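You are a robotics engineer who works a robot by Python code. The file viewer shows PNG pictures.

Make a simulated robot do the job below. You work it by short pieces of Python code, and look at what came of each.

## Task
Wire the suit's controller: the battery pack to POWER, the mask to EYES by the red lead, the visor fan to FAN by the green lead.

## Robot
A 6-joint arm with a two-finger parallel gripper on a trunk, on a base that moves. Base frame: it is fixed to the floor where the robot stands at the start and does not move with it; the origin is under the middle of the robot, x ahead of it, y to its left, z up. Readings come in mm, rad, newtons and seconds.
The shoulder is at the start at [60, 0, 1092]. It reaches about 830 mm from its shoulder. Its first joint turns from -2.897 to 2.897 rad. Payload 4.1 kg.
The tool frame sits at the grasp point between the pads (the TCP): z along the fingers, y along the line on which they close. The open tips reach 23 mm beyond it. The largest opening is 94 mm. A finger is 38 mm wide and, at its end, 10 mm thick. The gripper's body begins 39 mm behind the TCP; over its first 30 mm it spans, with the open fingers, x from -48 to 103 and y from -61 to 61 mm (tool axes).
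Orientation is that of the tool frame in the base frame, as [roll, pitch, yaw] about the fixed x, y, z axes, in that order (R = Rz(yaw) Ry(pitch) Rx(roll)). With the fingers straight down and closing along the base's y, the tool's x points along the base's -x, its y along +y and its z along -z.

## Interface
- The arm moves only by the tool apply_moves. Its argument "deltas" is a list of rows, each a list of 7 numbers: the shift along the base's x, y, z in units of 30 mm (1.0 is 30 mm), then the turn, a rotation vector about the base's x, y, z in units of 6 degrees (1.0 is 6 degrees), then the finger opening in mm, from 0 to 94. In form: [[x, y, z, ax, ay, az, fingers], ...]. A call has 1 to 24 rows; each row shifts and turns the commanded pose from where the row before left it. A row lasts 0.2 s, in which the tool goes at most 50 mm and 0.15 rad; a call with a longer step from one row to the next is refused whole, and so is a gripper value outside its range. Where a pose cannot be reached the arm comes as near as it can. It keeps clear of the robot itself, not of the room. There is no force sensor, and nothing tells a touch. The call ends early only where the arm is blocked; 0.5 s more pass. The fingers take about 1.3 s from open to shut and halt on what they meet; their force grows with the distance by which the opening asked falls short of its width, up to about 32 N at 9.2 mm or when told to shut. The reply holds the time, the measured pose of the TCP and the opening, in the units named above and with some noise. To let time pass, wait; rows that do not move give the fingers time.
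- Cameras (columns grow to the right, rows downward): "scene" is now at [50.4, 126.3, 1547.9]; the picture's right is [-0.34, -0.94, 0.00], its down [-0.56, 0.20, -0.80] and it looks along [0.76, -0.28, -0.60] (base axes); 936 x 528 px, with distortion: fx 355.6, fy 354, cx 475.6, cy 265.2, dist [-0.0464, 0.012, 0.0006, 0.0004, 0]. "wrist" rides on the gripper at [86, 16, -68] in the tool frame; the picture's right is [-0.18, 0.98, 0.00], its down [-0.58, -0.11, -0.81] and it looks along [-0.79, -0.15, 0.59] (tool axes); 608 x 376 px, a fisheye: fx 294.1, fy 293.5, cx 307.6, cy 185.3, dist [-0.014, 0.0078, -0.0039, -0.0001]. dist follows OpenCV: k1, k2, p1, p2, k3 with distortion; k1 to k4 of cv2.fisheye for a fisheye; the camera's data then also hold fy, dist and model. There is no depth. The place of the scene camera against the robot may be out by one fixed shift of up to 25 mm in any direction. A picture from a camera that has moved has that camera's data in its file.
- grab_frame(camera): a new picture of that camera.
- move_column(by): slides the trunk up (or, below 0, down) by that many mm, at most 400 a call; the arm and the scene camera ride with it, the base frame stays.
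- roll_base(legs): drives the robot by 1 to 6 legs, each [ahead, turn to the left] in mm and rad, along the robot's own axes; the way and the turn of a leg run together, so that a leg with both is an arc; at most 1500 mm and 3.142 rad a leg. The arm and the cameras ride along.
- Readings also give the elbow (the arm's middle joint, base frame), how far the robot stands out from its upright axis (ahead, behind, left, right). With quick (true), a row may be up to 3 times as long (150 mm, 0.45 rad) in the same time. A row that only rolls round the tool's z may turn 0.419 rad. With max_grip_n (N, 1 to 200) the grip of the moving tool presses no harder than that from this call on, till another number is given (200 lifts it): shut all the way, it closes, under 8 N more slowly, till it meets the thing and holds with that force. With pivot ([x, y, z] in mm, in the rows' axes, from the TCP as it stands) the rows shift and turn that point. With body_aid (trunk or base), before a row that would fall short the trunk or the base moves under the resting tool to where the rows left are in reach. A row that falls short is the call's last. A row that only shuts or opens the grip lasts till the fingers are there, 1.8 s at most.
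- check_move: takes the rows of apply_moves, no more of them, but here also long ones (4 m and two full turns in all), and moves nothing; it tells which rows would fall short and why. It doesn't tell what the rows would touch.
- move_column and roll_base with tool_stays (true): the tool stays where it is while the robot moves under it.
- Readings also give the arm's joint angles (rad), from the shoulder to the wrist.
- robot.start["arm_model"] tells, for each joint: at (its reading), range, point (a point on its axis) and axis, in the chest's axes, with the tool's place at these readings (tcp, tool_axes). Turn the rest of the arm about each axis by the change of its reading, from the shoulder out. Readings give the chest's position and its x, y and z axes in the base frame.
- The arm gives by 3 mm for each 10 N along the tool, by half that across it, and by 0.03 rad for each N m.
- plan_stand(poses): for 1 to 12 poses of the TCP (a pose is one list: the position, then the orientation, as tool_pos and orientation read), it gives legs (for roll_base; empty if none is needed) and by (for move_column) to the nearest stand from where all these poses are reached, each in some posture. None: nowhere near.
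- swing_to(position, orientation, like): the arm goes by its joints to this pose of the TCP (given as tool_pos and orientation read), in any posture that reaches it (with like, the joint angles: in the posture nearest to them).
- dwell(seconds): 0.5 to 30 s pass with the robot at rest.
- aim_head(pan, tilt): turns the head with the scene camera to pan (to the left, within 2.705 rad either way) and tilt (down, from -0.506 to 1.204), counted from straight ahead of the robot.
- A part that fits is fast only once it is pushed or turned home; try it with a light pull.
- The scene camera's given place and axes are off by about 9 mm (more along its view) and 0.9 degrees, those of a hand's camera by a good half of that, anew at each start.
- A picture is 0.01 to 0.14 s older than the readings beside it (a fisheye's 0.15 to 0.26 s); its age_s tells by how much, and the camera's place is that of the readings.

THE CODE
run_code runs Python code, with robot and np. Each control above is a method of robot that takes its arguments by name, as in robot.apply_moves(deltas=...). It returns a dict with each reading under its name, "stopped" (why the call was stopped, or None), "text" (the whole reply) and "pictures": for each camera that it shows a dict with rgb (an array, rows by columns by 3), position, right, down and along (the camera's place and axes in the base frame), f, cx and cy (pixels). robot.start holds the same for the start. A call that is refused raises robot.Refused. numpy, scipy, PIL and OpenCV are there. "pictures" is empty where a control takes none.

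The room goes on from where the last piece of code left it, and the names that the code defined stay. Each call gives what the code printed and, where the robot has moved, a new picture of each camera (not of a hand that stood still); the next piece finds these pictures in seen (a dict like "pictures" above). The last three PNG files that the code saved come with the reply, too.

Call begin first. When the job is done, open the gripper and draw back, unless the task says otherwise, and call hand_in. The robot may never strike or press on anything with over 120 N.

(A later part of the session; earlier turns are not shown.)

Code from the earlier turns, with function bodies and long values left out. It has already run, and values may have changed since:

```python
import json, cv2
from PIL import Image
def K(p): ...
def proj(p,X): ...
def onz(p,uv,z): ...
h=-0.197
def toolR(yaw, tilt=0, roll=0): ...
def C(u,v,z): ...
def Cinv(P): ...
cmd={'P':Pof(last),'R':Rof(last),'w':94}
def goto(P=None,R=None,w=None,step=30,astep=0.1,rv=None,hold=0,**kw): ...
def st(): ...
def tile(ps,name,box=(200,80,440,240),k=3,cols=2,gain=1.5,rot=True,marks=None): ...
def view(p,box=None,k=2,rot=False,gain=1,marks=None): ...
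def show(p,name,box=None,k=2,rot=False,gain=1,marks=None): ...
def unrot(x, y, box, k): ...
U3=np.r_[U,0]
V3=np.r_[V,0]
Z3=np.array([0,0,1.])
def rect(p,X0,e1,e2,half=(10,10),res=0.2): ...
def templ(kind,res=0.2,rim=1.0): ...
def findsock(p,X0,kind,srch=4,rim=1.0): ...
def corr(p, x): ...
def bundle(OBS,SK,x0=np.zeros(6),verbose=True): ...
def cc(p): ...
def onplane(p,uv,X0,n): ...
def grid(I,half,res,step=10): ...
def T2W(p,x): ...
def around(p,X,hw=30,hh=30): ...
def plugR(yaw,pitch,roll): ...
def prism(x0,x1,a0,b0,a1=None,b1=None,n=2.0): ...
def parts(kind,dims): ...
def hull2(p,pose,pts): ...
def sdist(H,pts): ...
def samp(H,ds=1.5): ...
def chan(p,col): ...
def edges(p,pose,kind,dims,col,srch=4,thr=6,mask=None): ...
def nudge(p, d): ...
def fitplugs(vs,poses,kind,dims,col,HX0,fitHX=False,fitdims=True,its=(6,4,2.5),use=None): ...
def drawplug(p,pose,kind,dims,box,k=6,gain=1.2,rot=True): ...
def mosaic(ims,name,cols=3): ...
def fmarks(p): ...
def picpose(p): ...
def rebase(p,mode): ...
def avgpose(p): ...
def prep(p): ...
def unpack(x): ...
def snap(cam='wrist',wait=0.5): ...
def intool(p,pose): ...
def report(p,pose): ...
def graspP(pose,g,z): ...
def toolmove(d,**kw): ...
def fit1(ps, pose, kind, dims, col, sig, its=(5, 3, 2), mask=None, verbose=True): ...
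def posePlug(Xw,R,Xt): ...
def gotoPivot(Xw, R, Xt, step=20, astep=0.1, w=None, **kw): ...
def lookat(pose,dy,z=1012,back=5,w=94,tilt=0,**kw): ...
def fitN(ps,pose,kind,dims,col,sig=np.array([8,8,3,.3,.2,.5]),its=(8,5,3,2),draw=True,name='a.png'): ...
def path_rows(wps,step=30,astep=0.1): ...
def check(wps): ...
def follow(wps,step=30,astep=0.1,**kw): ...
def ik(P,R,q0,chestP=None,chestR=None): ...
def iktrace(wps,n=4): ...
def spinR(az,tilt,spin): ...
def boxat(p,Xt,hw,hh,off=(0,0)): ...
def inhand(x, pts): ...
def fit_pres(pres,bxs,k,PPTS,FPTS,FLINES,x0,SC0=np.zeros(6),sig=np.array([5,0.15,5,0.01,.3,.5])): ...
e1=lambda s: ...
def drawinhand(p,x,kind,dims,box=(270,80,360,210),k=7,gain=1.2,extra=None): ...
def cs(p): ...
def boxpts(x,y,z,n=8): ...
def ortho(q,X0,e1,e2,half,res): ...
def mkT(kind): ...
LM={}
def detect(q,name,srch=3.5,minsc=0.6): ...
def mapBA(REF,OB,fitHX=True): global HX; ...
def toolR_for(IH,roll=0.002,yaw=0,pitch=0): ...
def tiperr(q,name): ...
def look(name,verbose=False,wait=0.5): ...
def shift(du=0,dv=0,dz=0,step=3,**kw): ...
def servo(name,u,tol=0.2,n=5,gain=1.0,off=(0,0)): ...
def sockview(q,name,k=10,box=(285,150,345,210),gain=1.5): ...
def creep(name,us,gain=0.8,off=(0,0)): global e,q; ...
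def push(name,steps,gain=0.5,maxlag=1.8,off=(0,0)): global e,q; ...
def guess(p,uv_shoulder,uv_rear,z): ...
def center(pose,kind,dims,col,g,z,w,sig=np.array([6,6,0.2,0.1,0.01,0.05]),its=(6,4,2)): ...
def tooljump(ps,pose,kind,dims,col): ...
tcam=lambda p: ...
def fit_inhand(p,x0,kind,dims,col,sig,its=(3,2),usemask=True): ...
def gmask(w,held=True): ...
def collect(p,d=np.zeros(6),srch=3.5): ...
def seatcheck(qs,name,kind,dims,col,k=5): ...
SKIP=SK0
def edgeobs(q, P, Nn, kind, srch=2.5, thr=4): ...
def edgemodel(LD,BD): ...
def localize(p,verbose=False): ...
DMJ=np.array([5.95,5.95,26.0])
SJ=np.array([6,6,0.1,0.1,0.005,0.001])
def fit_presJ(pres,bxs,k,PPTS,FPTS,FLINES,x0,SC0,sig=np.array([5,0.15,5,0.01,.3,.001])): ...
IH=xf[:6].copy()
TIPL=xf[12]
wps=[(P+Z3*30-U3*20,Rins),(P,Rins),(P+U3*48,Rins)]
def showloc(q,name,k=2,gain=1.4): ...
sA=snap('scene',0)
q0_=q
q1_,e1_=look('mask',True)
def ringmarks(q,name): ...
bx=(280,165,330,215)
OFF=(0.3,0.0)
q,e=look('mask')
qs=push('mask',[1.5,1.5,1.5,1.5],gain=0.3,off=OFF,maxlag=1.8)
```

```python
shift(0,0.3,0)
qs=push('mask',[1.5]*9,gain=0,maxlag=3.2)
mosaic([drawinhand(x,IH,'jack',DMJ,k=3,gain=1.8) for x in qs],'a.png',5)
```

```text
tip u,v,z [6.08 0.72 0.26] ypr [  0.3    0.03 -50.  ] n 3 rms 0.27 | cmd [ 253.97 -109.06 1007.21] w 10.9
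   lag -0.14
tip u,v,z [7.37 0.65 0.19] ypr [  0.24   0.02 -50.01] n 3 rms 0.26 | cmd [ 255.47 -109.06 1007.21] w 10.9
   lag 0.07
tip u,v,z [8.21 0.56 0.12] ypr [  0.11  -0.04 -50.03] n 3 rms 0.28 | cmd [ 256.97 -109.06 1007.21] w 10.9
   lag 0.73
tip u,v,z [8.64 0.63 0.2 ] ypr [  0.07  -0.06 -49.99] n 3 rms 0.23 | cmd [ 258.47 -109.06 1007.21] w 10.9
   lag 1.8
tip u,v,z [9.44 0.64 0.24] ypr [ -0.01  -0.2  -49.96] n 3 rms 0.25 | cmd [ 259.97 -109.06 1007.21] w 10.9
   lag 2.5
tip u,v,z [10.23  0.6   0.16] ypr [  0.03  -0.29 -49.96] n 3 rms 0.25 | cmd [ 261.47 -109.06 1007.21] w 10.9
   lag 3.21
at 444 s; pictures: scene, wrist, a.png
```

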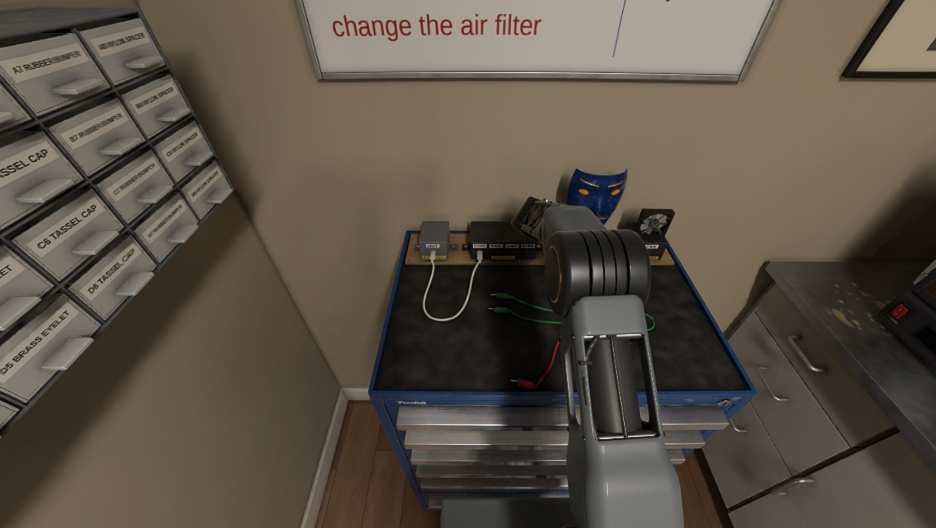

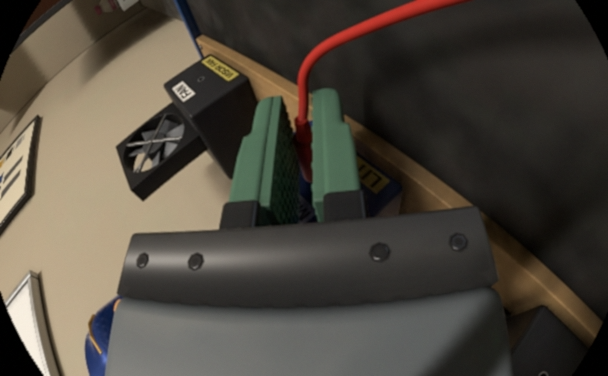

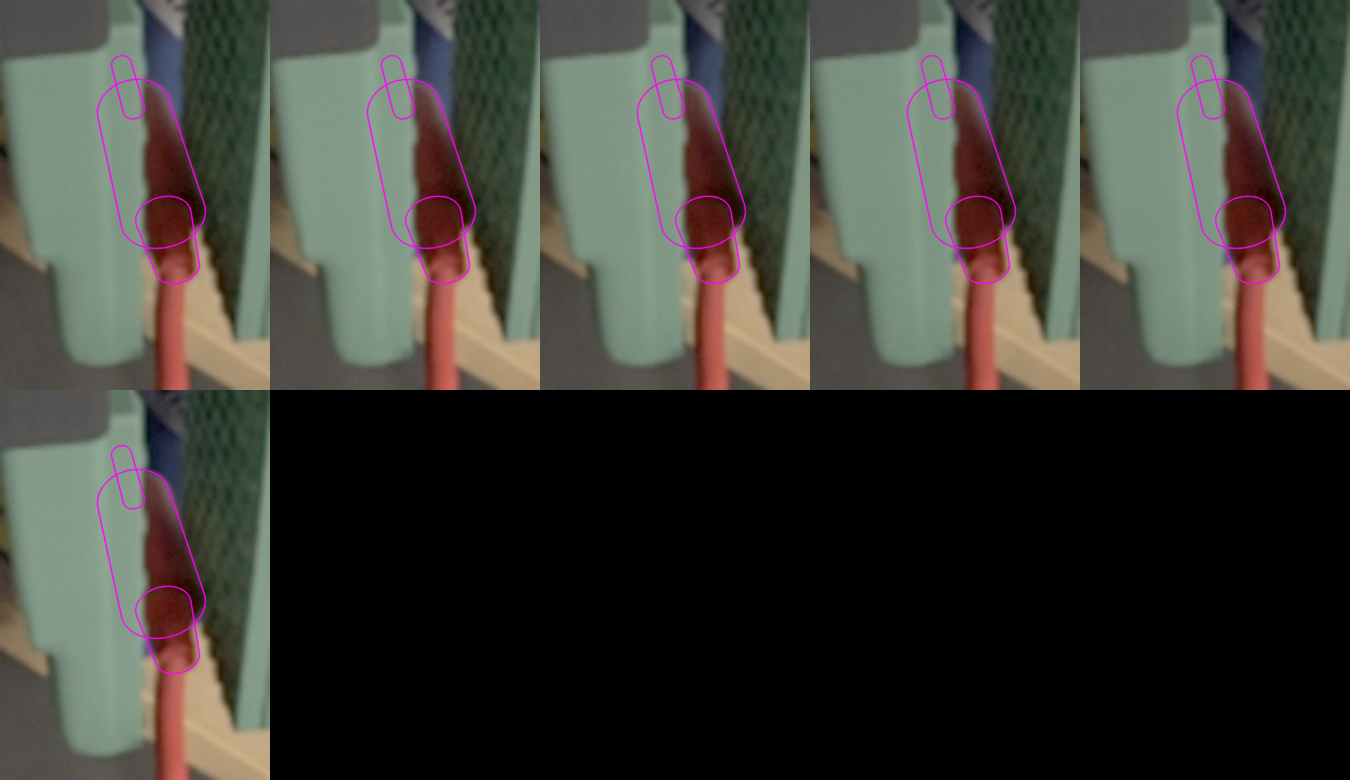

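```python
def home(name,step=1.0,nmax=8,maxlag=3.0):
    global q,e
    out=[];u0=e[0];c0=cmd['P']@U3;stall=0
    for i in range(nmax):
        ue=e[0];shift(step,step=1.5);q,e=look(name);out.append(q);lag=(cmd['P']@U3-c0)-(e[0]-u0)
        stall=stall+1 if e[0]-ue<0.2 else 0
        print('   lag',round(lag,2))
        if lag>maxlag or (stall>=2 and e[0]>TIPL-1.5): break
    return out
qs=home('mask',maxlag=2.0)
mosaic([drawinhand(x,IH,'jack',DMJ,k=3,gain=1.8) for x in qs],'a.png',5)
```

```text
tip u,v,z [12.33  0.63  0.2 ] ypr [  0.04  -0.17 -49.98] n 3 rms 0.23 | cmd [ 262.47 -109.06 1007.21] w 10.9
   lag -1.1
tip u,v,z [13.29  0.71  0.28] ypr [  0.05  -0.15 -49.98] n 3 rms 0.31 | cmd [ 263.47 -109.06 1007.21] w 10.9
   lag -1.06
tip u,v,z [13.97  0.7   0.26] ypr [ -0.02  -0.19 -49.98] n 3 rms 0.28 | cmd [ 264.47 -109.06 1007.21] w 10.9
   lag -0.74
tip u,v,z [13.95  0.7   0.27] ypr [ -0.07  -0.27 -49.97] n 3 rms 0.29 | cmd [ 265.47 -109.06 1007.21] w 10.9
   lag 0.28
tip u,v,z [14.11  0.62  0.16] ypr [ -0.3   -0.38 -49.99] n 3 rms 0.24 | cmd [ 266.47 -109.06 1007.21] w 10.9
   lag 1.12
at 448 s; pictures: scene, wrist, a.png
```

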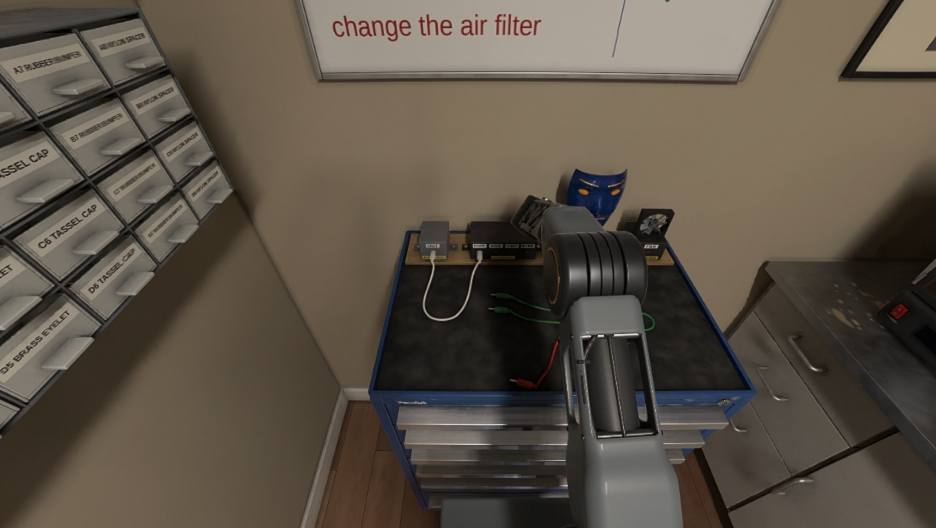

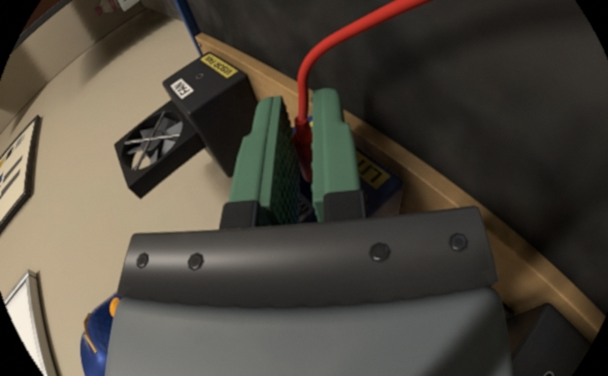

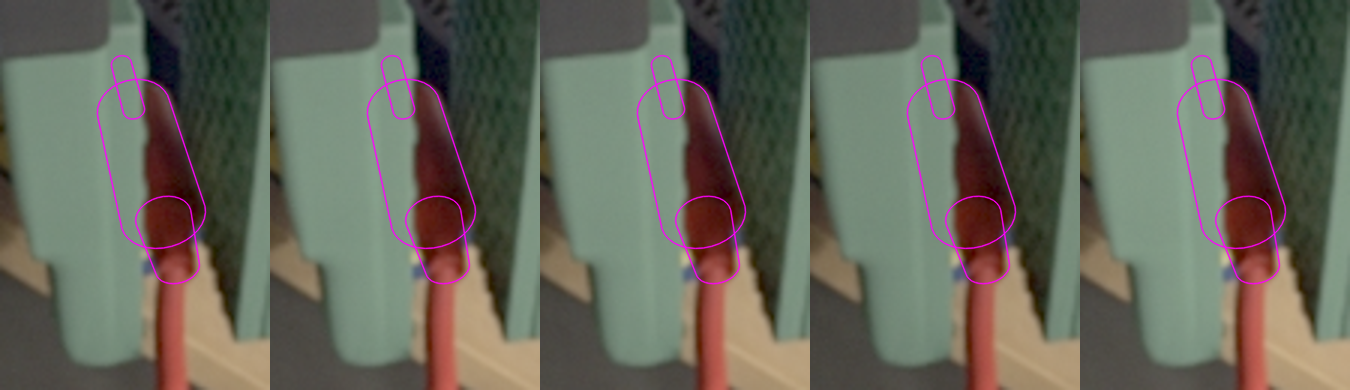

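```python
shift(-4.6,step=1.5);q,e=look('mask')
shift(-1.6,step=1.0);q,e=look('mask')
shift(1.4);goto(w=22,hold=3)
goto(cmd['P']-U3*8-cmd['R'][:,2]*6,step=4);goto(cmd['P']-U3*25-cmd['R'][:,2]*25,step=6)
SKIP|={'mask','Ymask'}
goto(C(200,-100,1045),toolR(h-0.55,0.15),94,step=12);qb=localize(snap(),True)
mosaic(seatcheck([qb],'mask','jack',DMJ,'red',6),'a.png',1)
sA=snap('scene',0)
r1=np.r_[C(0,60,965),h+np.pi/2,0,0]
goto(C(100,-20,1090),toolR(h+0.3),step=25);pc=lookat(r1,0.0,z=1030,back=15);st()
```

```text
tip u,v,z [13.97  0.72  0.29] ypr [  0.15  -0.03 -49.98] n 3 rms 0.26 | cmd [ 261.87 -109.06 1007.21] w 10.9
tip u,v,z [13.95  0.74  0.28] ypr [  0.29  -0.07 -49.97] n 3 rms 0.26 | cmd [ 260.27 -109.06 1007.21] w 10.9
['EYES', 'LEYES', 'Lmask', 'Yfan'] edges 135 nudge [0.08 0.06 0.09] [-0.18 -0.06  0.25] sd [0.18 0.17 0.18] med 0.34
plug [ 290.29 -120.01  995.  ] ypr [-0.42 -1.62  0.06] cost 3.4 n 57
mask gap -0.36
t 463.2 cab [   0.58   31.32 1028.2 ] err [ 0.44 -0.78 -1.8 ] [0.44 0.18 0.05] w 94.2 q [-0.098, 0.024, 0.0, 2.278, 0.012, 0.841, -1.478]
at 463 s; pictures: scene, wrist, a.png
```

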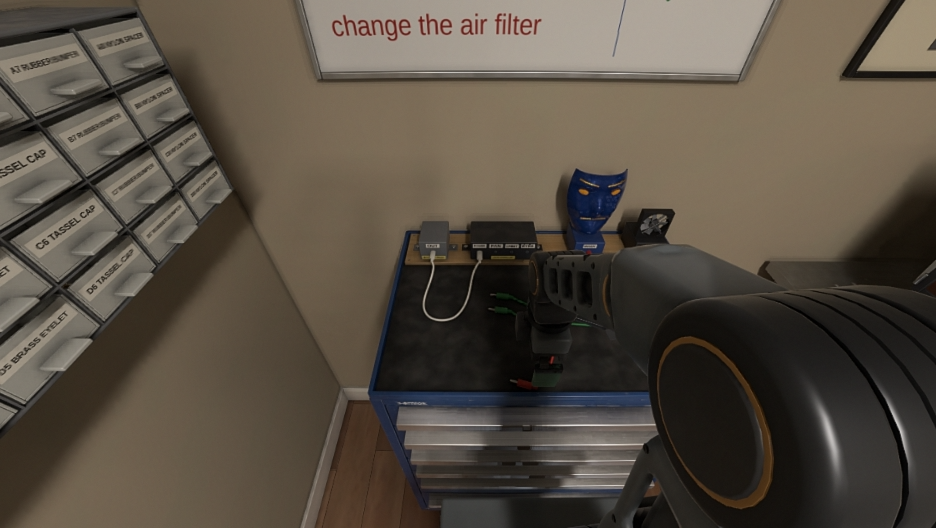

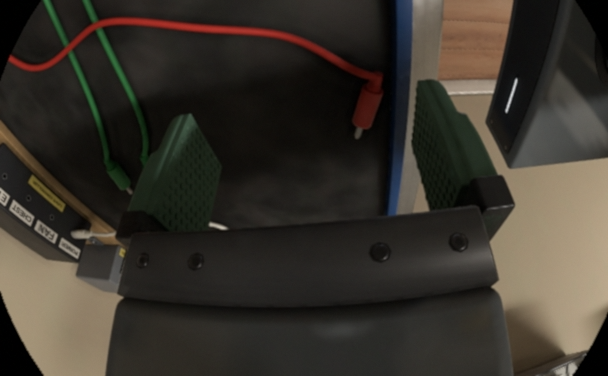

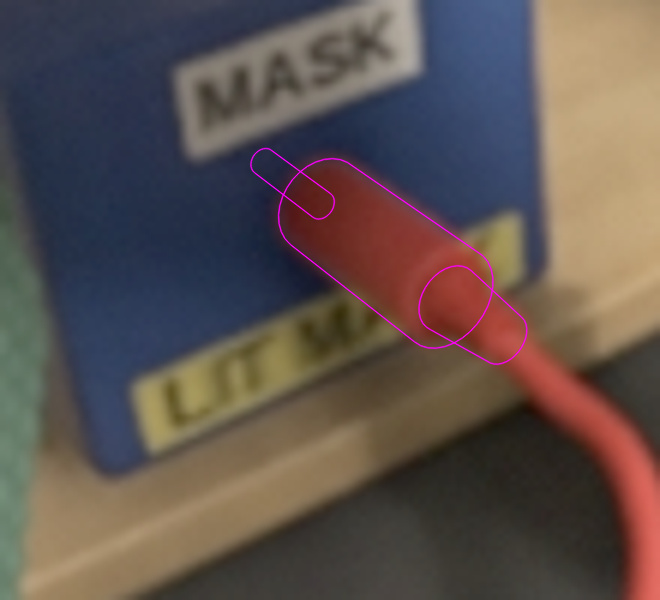

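```python
r1=guess(pc,(363,122),(372,93),965.5);print(Cinv(r1[:3]),np.degrees(r1[3]-h))
r1=fit1([cc(pc)],r1,'jack',DMJ,'red',np.array([6,6,0.3,0.2,0.02,0.001]))
print('rim foot',Cinv(onz(cc(pc),[(392,60),(390,130),(387,200)],959.5)))
print('cord',Cinv(onz(cc(pc),[(376,77),(355,72),(320,52),(280,35),(200,28),(130,21),(85,32),(40,68)],962)))
show(pc,'a.png',box=(260,20,440,170),k=6,rot=True,gain=1.6)
```

```text
[-27.78  70.31 965.5 ] 73.90707434956889
plug [-26.87  69.9  965.56] ypr [73.12 -1.36 -0.  ] cost 4.9 n 70
rim foot [[-46.94  31.4  959.5 ]
 [-46.31  85.43 959.5 ]
 [-47.25 172.05 959.5 ]]
cord [[-37.18  40.27 962.  ]
 [-25.69  35.54 962.  ]
 [ -8.75  20.3  962.  ]
 [  9.2    6.67 962.  ]
 [ 47.65  -8.12 962.  ]
 [ 83.89 -26.7  962.  ]
 [116.36 -34.09 962.  ]
 [172.35 -30.8  962.  ]]
at 463 s; pictures: a.png
```

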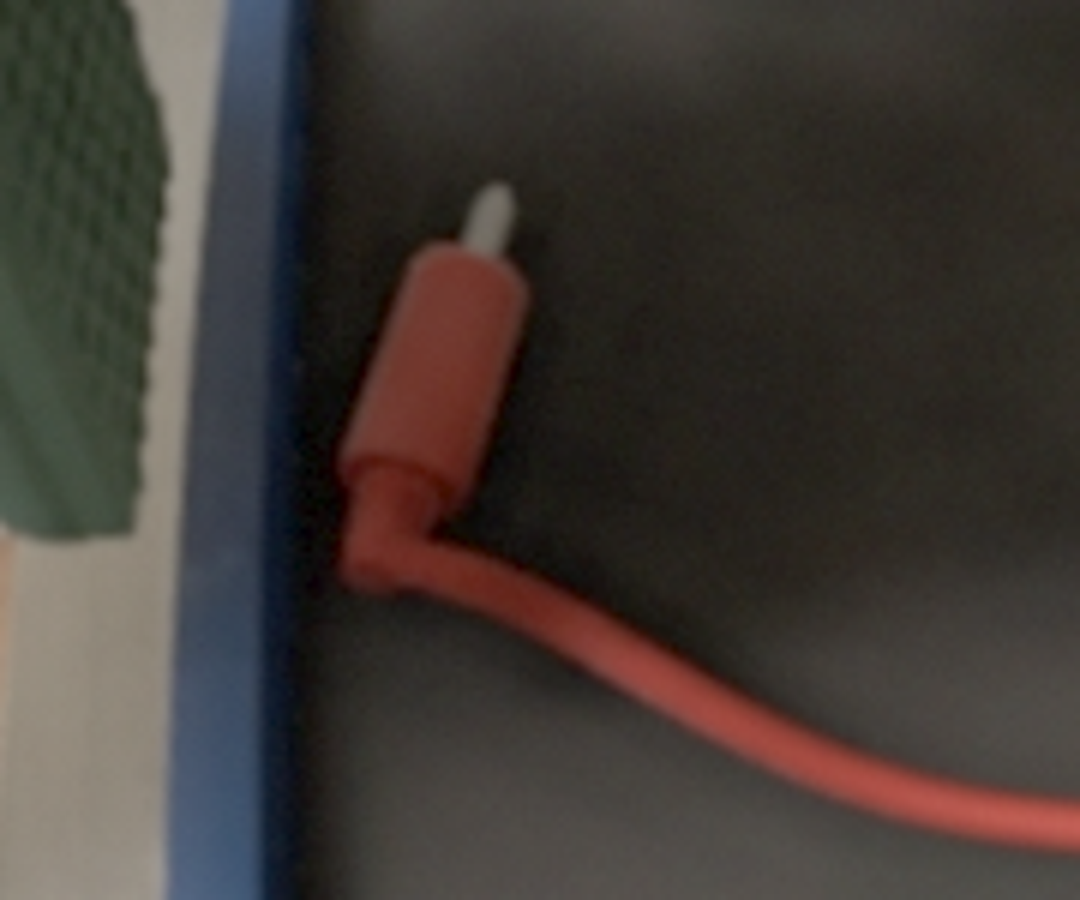

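```python
goto(C(3,11,1030),toolR(h-0.63),20,step=15,astep=0.14);goto(C(3,11,992),step=8);pa=snap()
def cordpts(p,col,rows,c0,c1,z):
    I=chan(p,col);out=[]
    for r_ in rows:
        v=np.clip(I[r_,c0:c1]-0.5*I[r_,c0:c1].max(),0,None);out.append((c0+(v*np.arange(len(v))).sum()/v.sum(),r_))
    X=onz(cc(p),out,z);return (X-p['tcp'])@p['Rt']
print(cordpts(pa,'red',[90,105,120,135,150,165],288,330,961.8))
show(pa,'a.png',box=(220,40,400,230),k=4,rot=True,gain=1.6)
```

```text
[[ 16.13  -4.28  29.54]
 [  8.11  -5.36  29.59]
 [ -1.26  -2.89  29.66]
 [-11.41  -0.45  29.73]
 [-22.57   2.15  29.8 ]
 [-34.78   3.76  29.89]]
at 469 s; pictures: scene, wrist, a.png
```

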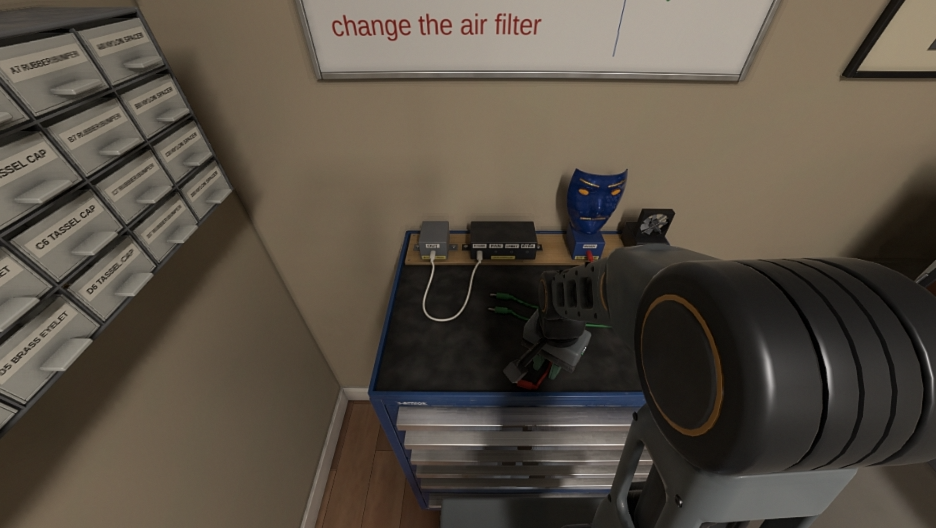

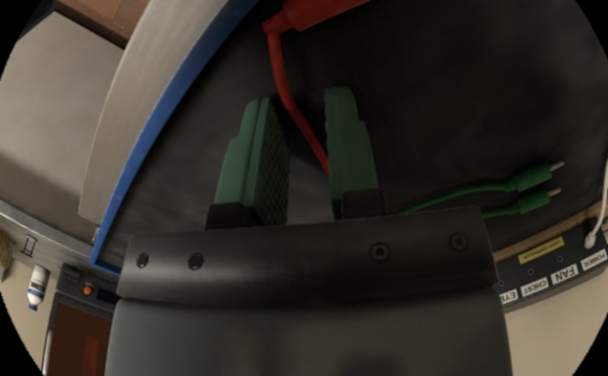

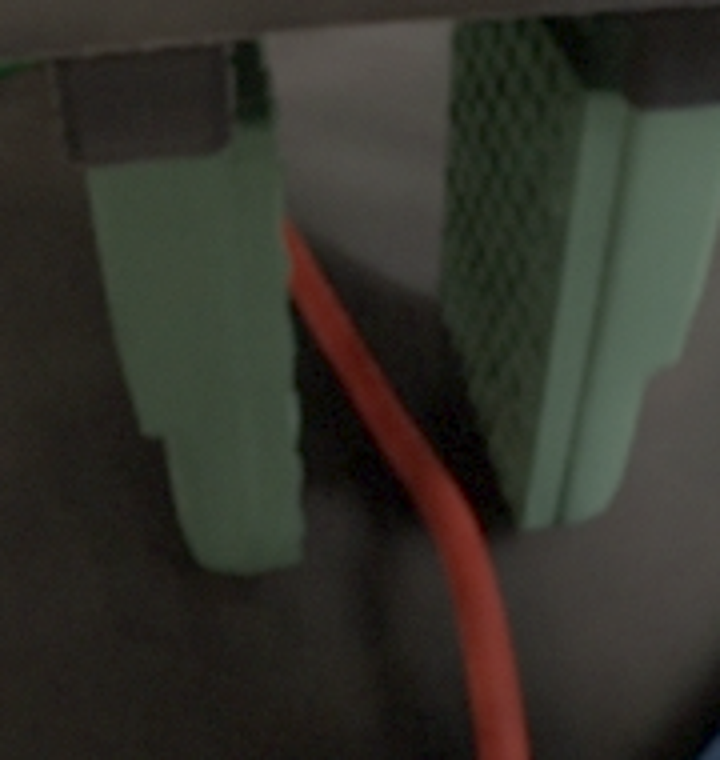

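```python
P=cmd['P']+cmd['R']@np.array([0,-3,0]);P[2]=984.5;goto(P,toolR(h-0.47),step=3)
goto(w=0,hold=5,max_grip_n=10);st()
shift(0,0,22,step=6)
goto(C(40,-12,1006),toolR(h-0.6),step=8);goto(C(72,-45,1004),toolR(h-0.7),step=8);pa=snap()
P=cmd['P'].copy();P[2]=989;goto(P,step=5);goto(w=22,hold=3,max_grip_n=200);shift(0,0,40,step=8)
goto(C(25,15,1035),toolR(h+0.6),94,step=20,astep=0.14);pc=snap();st()
show(pa,'a.png',box=(150,0,460,230),k=3,rot=True,gain=1.6)
```

```text
t 472.2 cab [  1.16   9.   984.4 ] err [ 0.01  0.43 -0.1 ] [-0.25 -0.46 -0.15] w 3.5 q [-0.031, 0.122, 0.0, 2.334, -0.003, 0.677, 0.508]
t 484.6 cab [  27.33   16.36 1033.8 ] err [ 2.55  0.88 -1.2 ] [ 0.2  -0.23  0.15] w 94.0 q [-0.045, 0.08, 0.0, 2.19, 0.005, 0.869, -0.557]
at 485 s; pictures: scene, wrist, a.png
```

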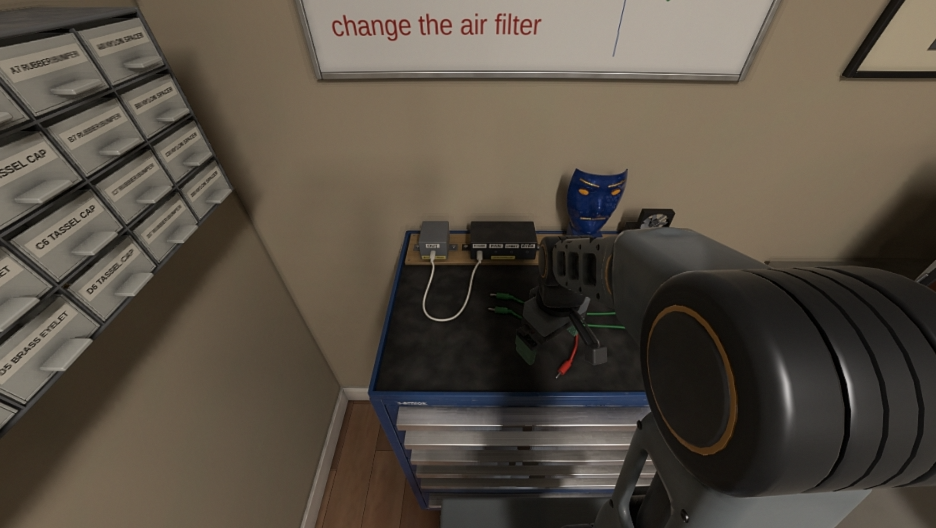

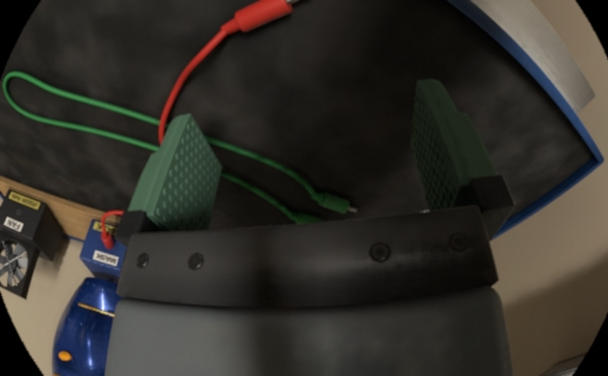

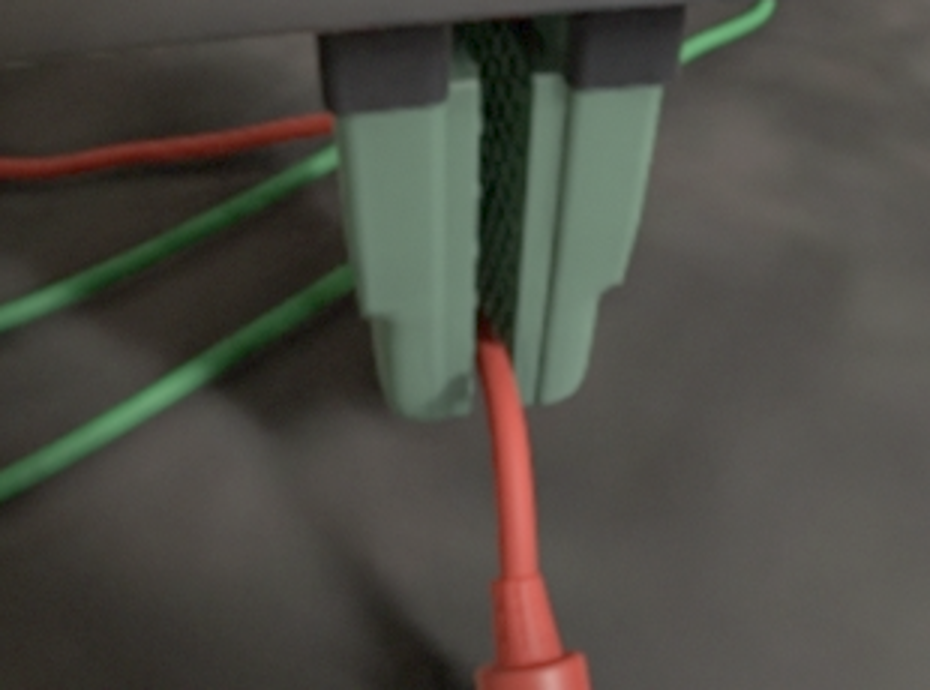

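```python
r1=guess(pc,(288,5),(239,21),965.5);print(Cinv(r1[:3]),np.degrees(r1[3]-h))
va=lookat(r1,-1.57,z=1006,back=10,tilt=0.2);vb=lookat(r1,-0.8);vc=lookat(r1,0.0,back=15);st()
r1,dvs=fitN([va,vb,vc],r1,'jack',np.array([5.95,5.95,25.7]),'red',sig=np.array([8,8,1,.3,.2,.001]))
```

```text
[ -5.53  -6.81 965.5 ] 130.69131413561306
t 490.2 cab [  13.03  -28.5  1009.7 ] err [ 0.21 -0.51 -2.3 ] [ 0.09  0.42 -0.08] w 94.0 q [0.082, 0.101, 0.0, 2.253, 0.0, 0.794, -2.358]
plug [ -6.91  -8.08 964.11] ypr [137.95   0.54   0.  ] cost 25.0 n 261
at 490 s; pictures: scene, wrist, a.png
```

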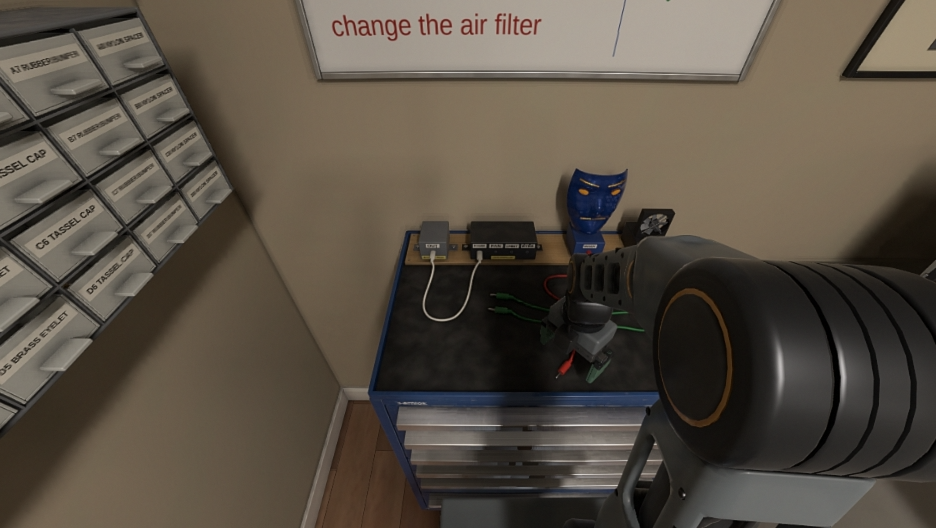

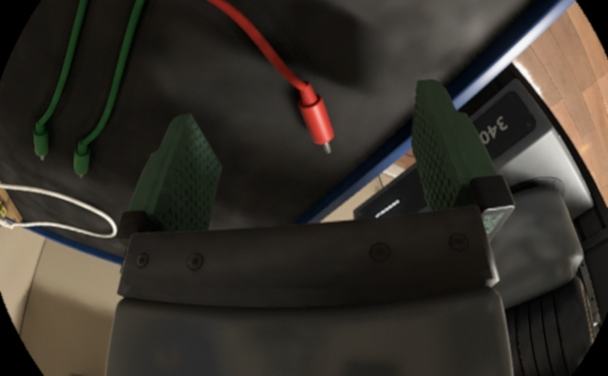

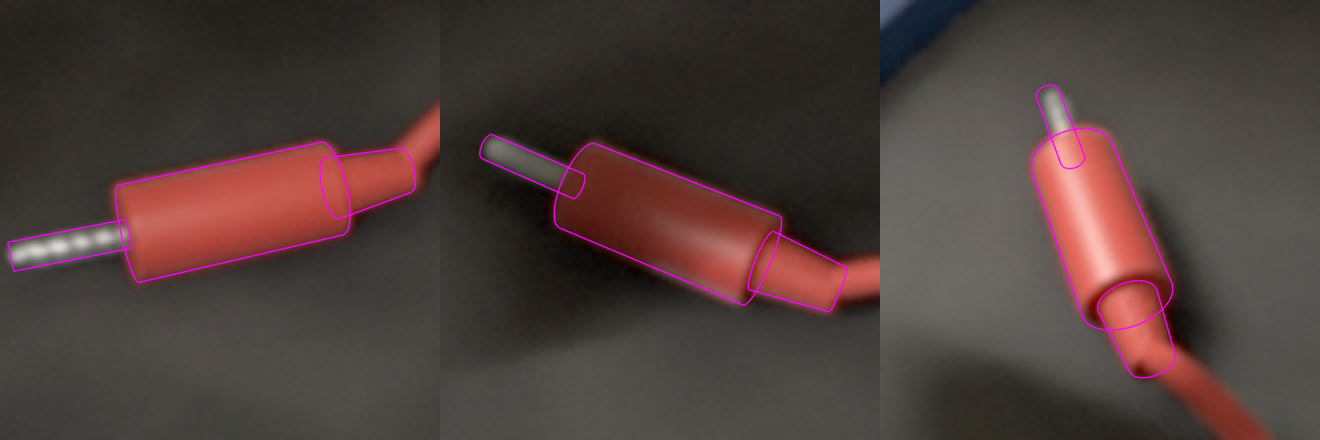

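```python
def approach(pose,col,g,w=24):
    pose=pose.copy();dz=965.4-pose[2];pose[2]=965.4;pose[5]=0;pose[:3]-=plugR(pose[3],0,0)[:,0]*dz*0.5
    goto(graspP(pose,g,1003),toolR(pose[3]),w+4,step=10,astep=0.14,max_grip_n=200);goto(hold=2)
    x,p=center(pose,'jack',DMJ,col,g,990,w,SJ)
    x,p=center(x,'jack',DMJ,col,g,986,w,SJ)
    rows_=[]
    for i in range(7):
        if i: shift(0,0,-1)
        p=snap();y=fit1([cc(p)],x,'jack',DMJ,col,np.array([6,6,3,0.1,0.01,0.001]),verbose=False);px=proj(cc(p),y[:3]-plugR(*y[3:])[:,0]*13)
        rows_.append(px[1]);print('cmd z',round(cmd['P'][2],1),'read',round(p['tcp'][2],1),'px',px)
        if i>=2 and abs(rows_[-1]-rows_[-2])<0.3 and p['tcp'][2]<984.2: break
    shift(0,0,1.2);return snap()
def grasp(col):
    goto(w=0,hold=5,max_grip_n=15);pb=snap();st()
    goto(hold=3,max_grip_n=200);shift(0,0,25,step=5);pc=snap();st();return pb,pc
pa=approach(r1,'red',5)
xa=fit_inhand(pa,np.array([-24,0,17.35,0,0,0]),'jack',DMJ,'red',np.array([3,2,.05,.05,.002,.001]),usemask=False)
pb,hold_ref=grasp('red')
mosaic([drawinhand(p,xa,'jack',DMJ,k=6,gain=1.4) for p in (pa,pb,hold_ref)],'b.png',3)
```

```text
plug [ -7.89  -8.95 965.36] ypr [138.77   0.46   0.  ] cost 12.7 n 80
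shoulder in tool [-25.08   3.86  36.84] yaw,pitch,roll in hand [ 0.81  0.23 -0.24]
plug [ -8.    -8.72 965.31] ypr [137.96   0.37   0.  ] cost 17.6 n 78
shoulder in tool [-23.69  -0.12  23.24] yaw,pitch,roll in hand [-1.    0.17 -0.26]
cmd z 986.0 read 984.2 px [310.8  151.33]
cmd z 985.0 read 984.3 px [310.81 151.39]
cmd z 984.0 read 983.4 px [310.94 152.57]
cmd z 983.0 read 983.3 px [310.96 152.72]
in hand [-23.6    0.55  17.38] [-0.11 -0.03 -0.  ] n 77 cost 24.4
t 501.9 cab [  9.52 -24.71 983.6 ] err [ 1.61  1.85 -0.6 ] [0.28 0.39 0.12] w 10.9 q [0.08, 0.154, 0.0, 2.29, 0.007, 0.703, -2.489]
t 504.7 cab [   9.89  -23.52 1008.1 ] err [ 2.21  2.95 -1.1 ] [0.28 0.39 0.12] w 10.8 q [0.079, 0.094, 0.0, 2.271, 0.005, 0.785, -2.487]
at 505 s; pictures: scene, wrist, b.png
```

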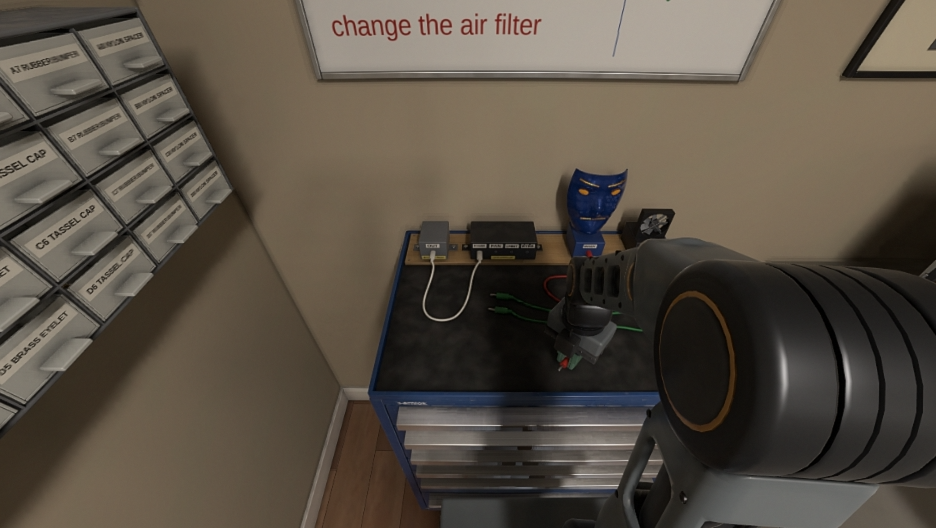

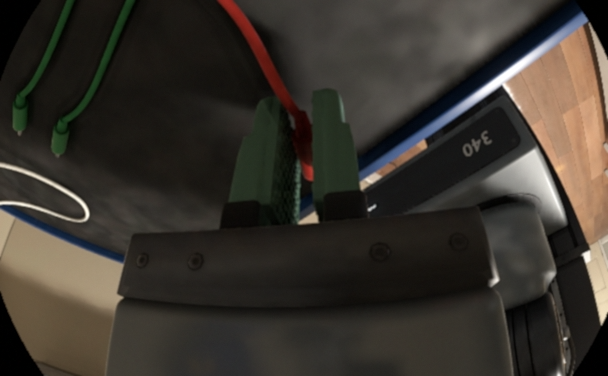

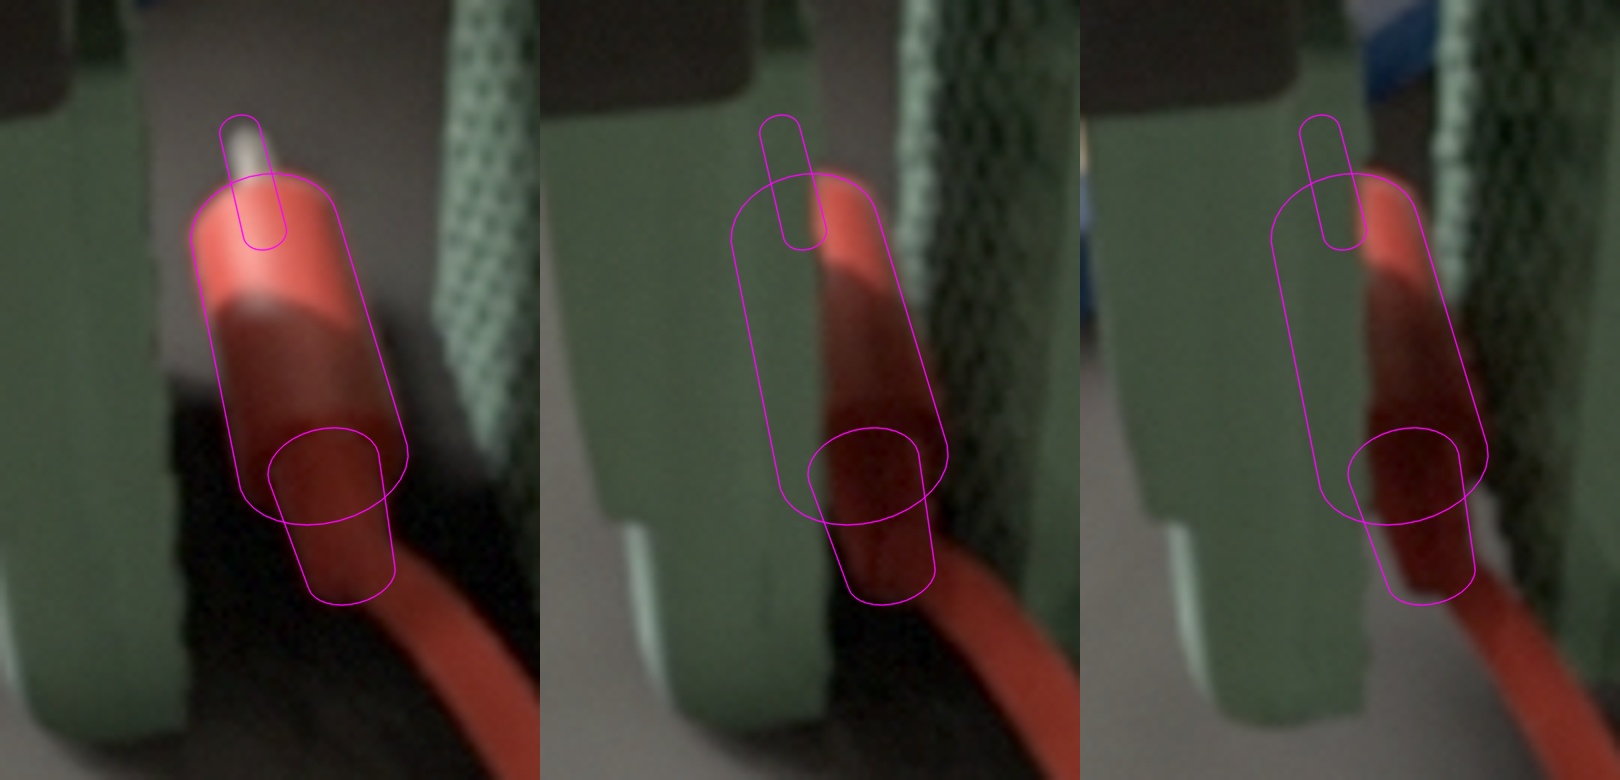

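```python
IH=np.array([-23.7,0,17.35,0,np.radians(-0.3),0]);TIPL=14.05;OFF=(0.25,0.6)
Rins=toolR_for(IH,roll=0);XTIP=inhand(IH,(TIPL,0,0))
P=LM['EYES'][0]-U3*14-Rins@XTIP
wps=[(C(30,-15,1050),toolR(h+2.1)),(C(80,15,1055),toolR(h+1.3)),(C(150,28,1050),toolR(h+0.4)),(C(205,25,1035),toolR(h)),(P,Rins)]
print(check(wps));follow(wps,step=12,astep=0.08)
q,e=servo('EYES',-8,tol=0.3,n=2,off=OFF);q,e=look('EYES')
toolmove((0,7.5,0),step=3);q1_,e1_=look('EYES',True)
toolmove((0,-7.5,0),step=3);q,e=look('EYES')
bx=(280,165,330,215)
mosaic([view(q1_,bx,12,True,2.2,ringmarks(q1_,'EYES')),view(q1_,bx,12,True,2.2)],'a.png',2)
Image.fromarray(drawinhand(q,IH,'jack',DMJ,gain=1.8,k=5)).save('b.png')
```

```text
every row is in reach
['LPOWER', 'FAN', 'CHEST', 'Lfan', 'Yctl'] edges 151 nudge [ 0.02 -0.1   0.02] [0.32 0.19 0.46] sd [0.18 0.08 0.11] med 0.26
tip u,v,z [-11.6    2.19   0.6 ] ypr [-0.05  0.17 -0.11] n 5 rms 0.26 | cmd [ 238.54   24.08 1012.48] w 10.9
tip u,v,z [-7.87 -0.73  0.48] ypr [-0.05  0.21 -0.1 ] n 5 rms 0.26 | cmd [ 242.14   22.14 1012.48] w 10.8
tip u,v,z [-7.92 -0.67  0.51] ypr [-0.04  0.21 -0.1 ] n 5 rms 0.25 | cmd [ 242.01   23.12 1012.6 ] w 10.8
['LPOWER', 'FAN', 'CHEST', 'Lmask'] edges 154 nudge [ 0.07 -0.06  0.04] [0.37 0.44 0.35] sd [0.12 0.09 0.09] med 0.24
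tip u,v,z [-8.43  7.84  0.17] ypr [ 0.    0.2  -0.07] n 4 rms 0.24 | cmd [ 242.01   30.62 1012.6 ] w 10.8
tip u,v,z [-8.33  0.13 -0.19] ypr [-0.04  0.21 -0.11] n 5 rms 0.31 | cmd [ 242.01   23.12 1012.6 ] w 10.8
at 518 s; pictures: scene, wrist, a.png, b.png
```

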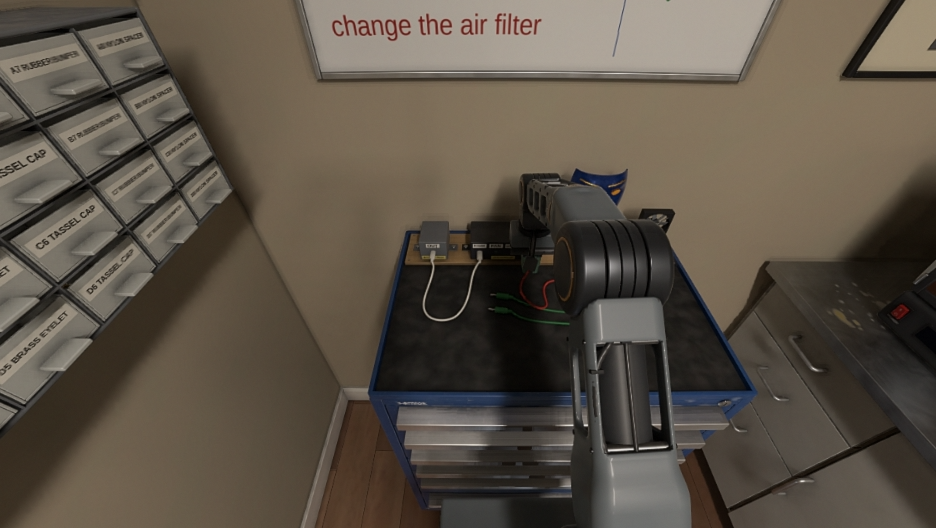

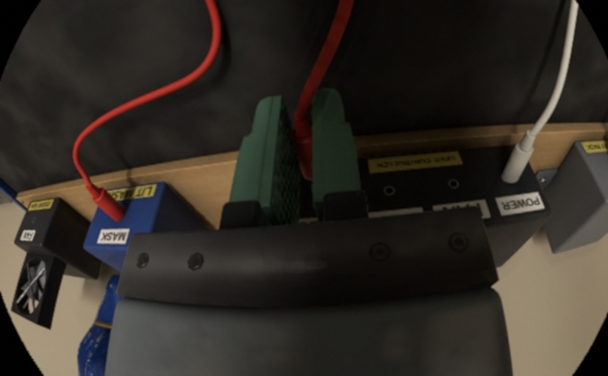

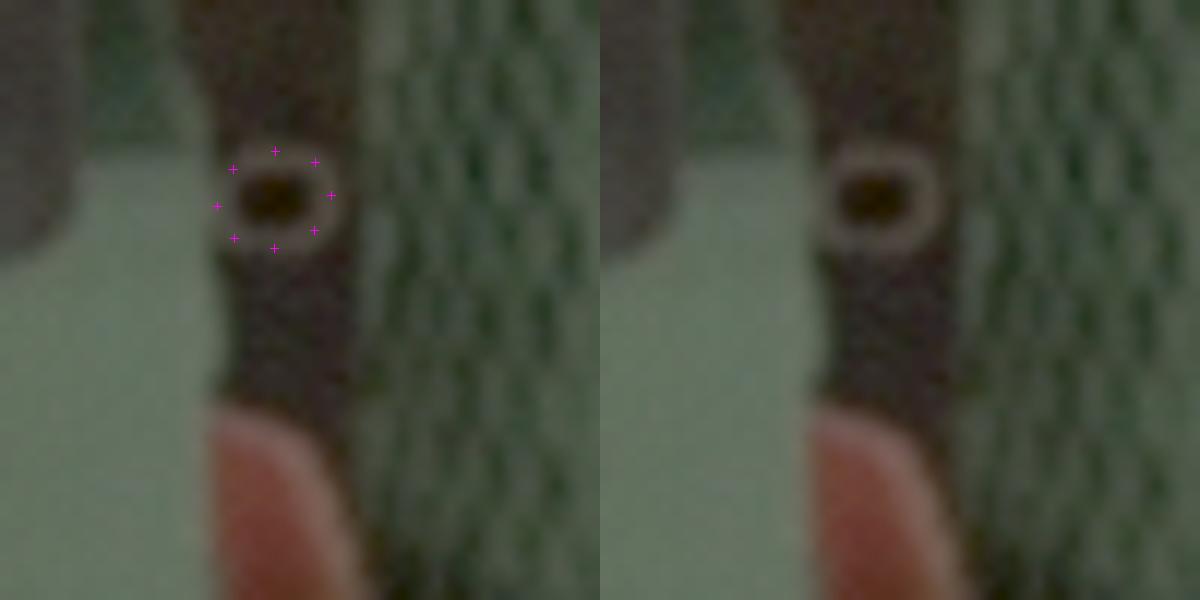

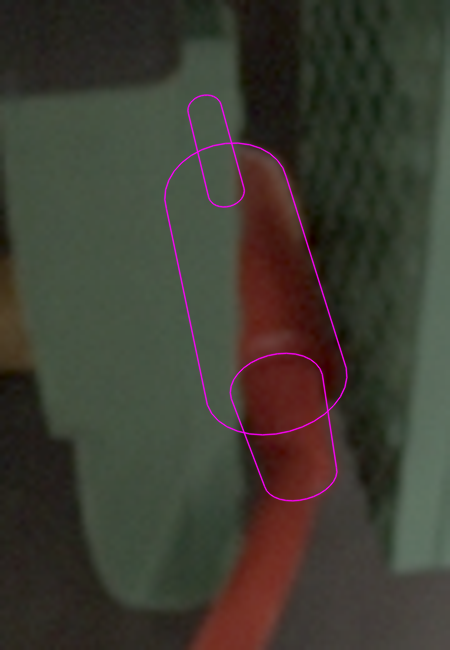

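```python
qs=creep('EYES',[-5.5,-3.2,-1.3],gain=0.6,off=OFF)
qs=push('EYES',[1.5,1.5,1.5,1.5],gain=0.3,off=OFF,maxlag=1.8)
mosaic([drawinhand(x,IH,'jack',DMJ,k=4,gain=1.8) for x in qs],'a.png',4)
```

```text
tip u,v,z [-5.66 -0.11  0.19] ypr [-0.02  0.16 -0.09] n 5 rms 0.3 | cmd [ 244.84   23.19 1013.08] w 10.8
tip u,v,z [-2.5   0.01  0.96] ypr [-0.02  0.21 -0.09] n 5 rms 0.28 | cmd [ 247.3    23.41 1013.32] w 10.8
tip u,v,z [-1.51  0.12  0.82] ypr [-0.03  0.16 -0.1 ] n 5 rms 0.28 | cmd [ 248.5    23.55 1013.11] w 10.8
tip u,v,z [0.07 1.25 0.75] ypr [-0.03  0.19 -0.1 ] n 5 rms 0.3 | cmd [ 250.     23.59 1013.04] w 10.8
   lag -0.08
tip u,v,z [1.71 0.01 1.01] ypr [-0.08  0.2  -0.11] n 5 rms 0.31 | cmd [ 251.5    23.29 1012.99] w 10.8
   lag -0.22
tip u,v,z [ 2.4  -0.02  1.03] ypr [-0.06  0.17 -0.11] n 5 rms 0.33 | cmd [ 253.     23.36 1012.87] w 10.8
   lag 0.59
tip u,v,z [ 3.32 -0.01  0.99] ypr [-0.04  0.29 -0.09] n 5 rms 0.32 | cmd [ 254.5    23.44 1012.74] w 10.8
   lag 1.17
at 526 s; pictures: scene, wrist, a.png
```

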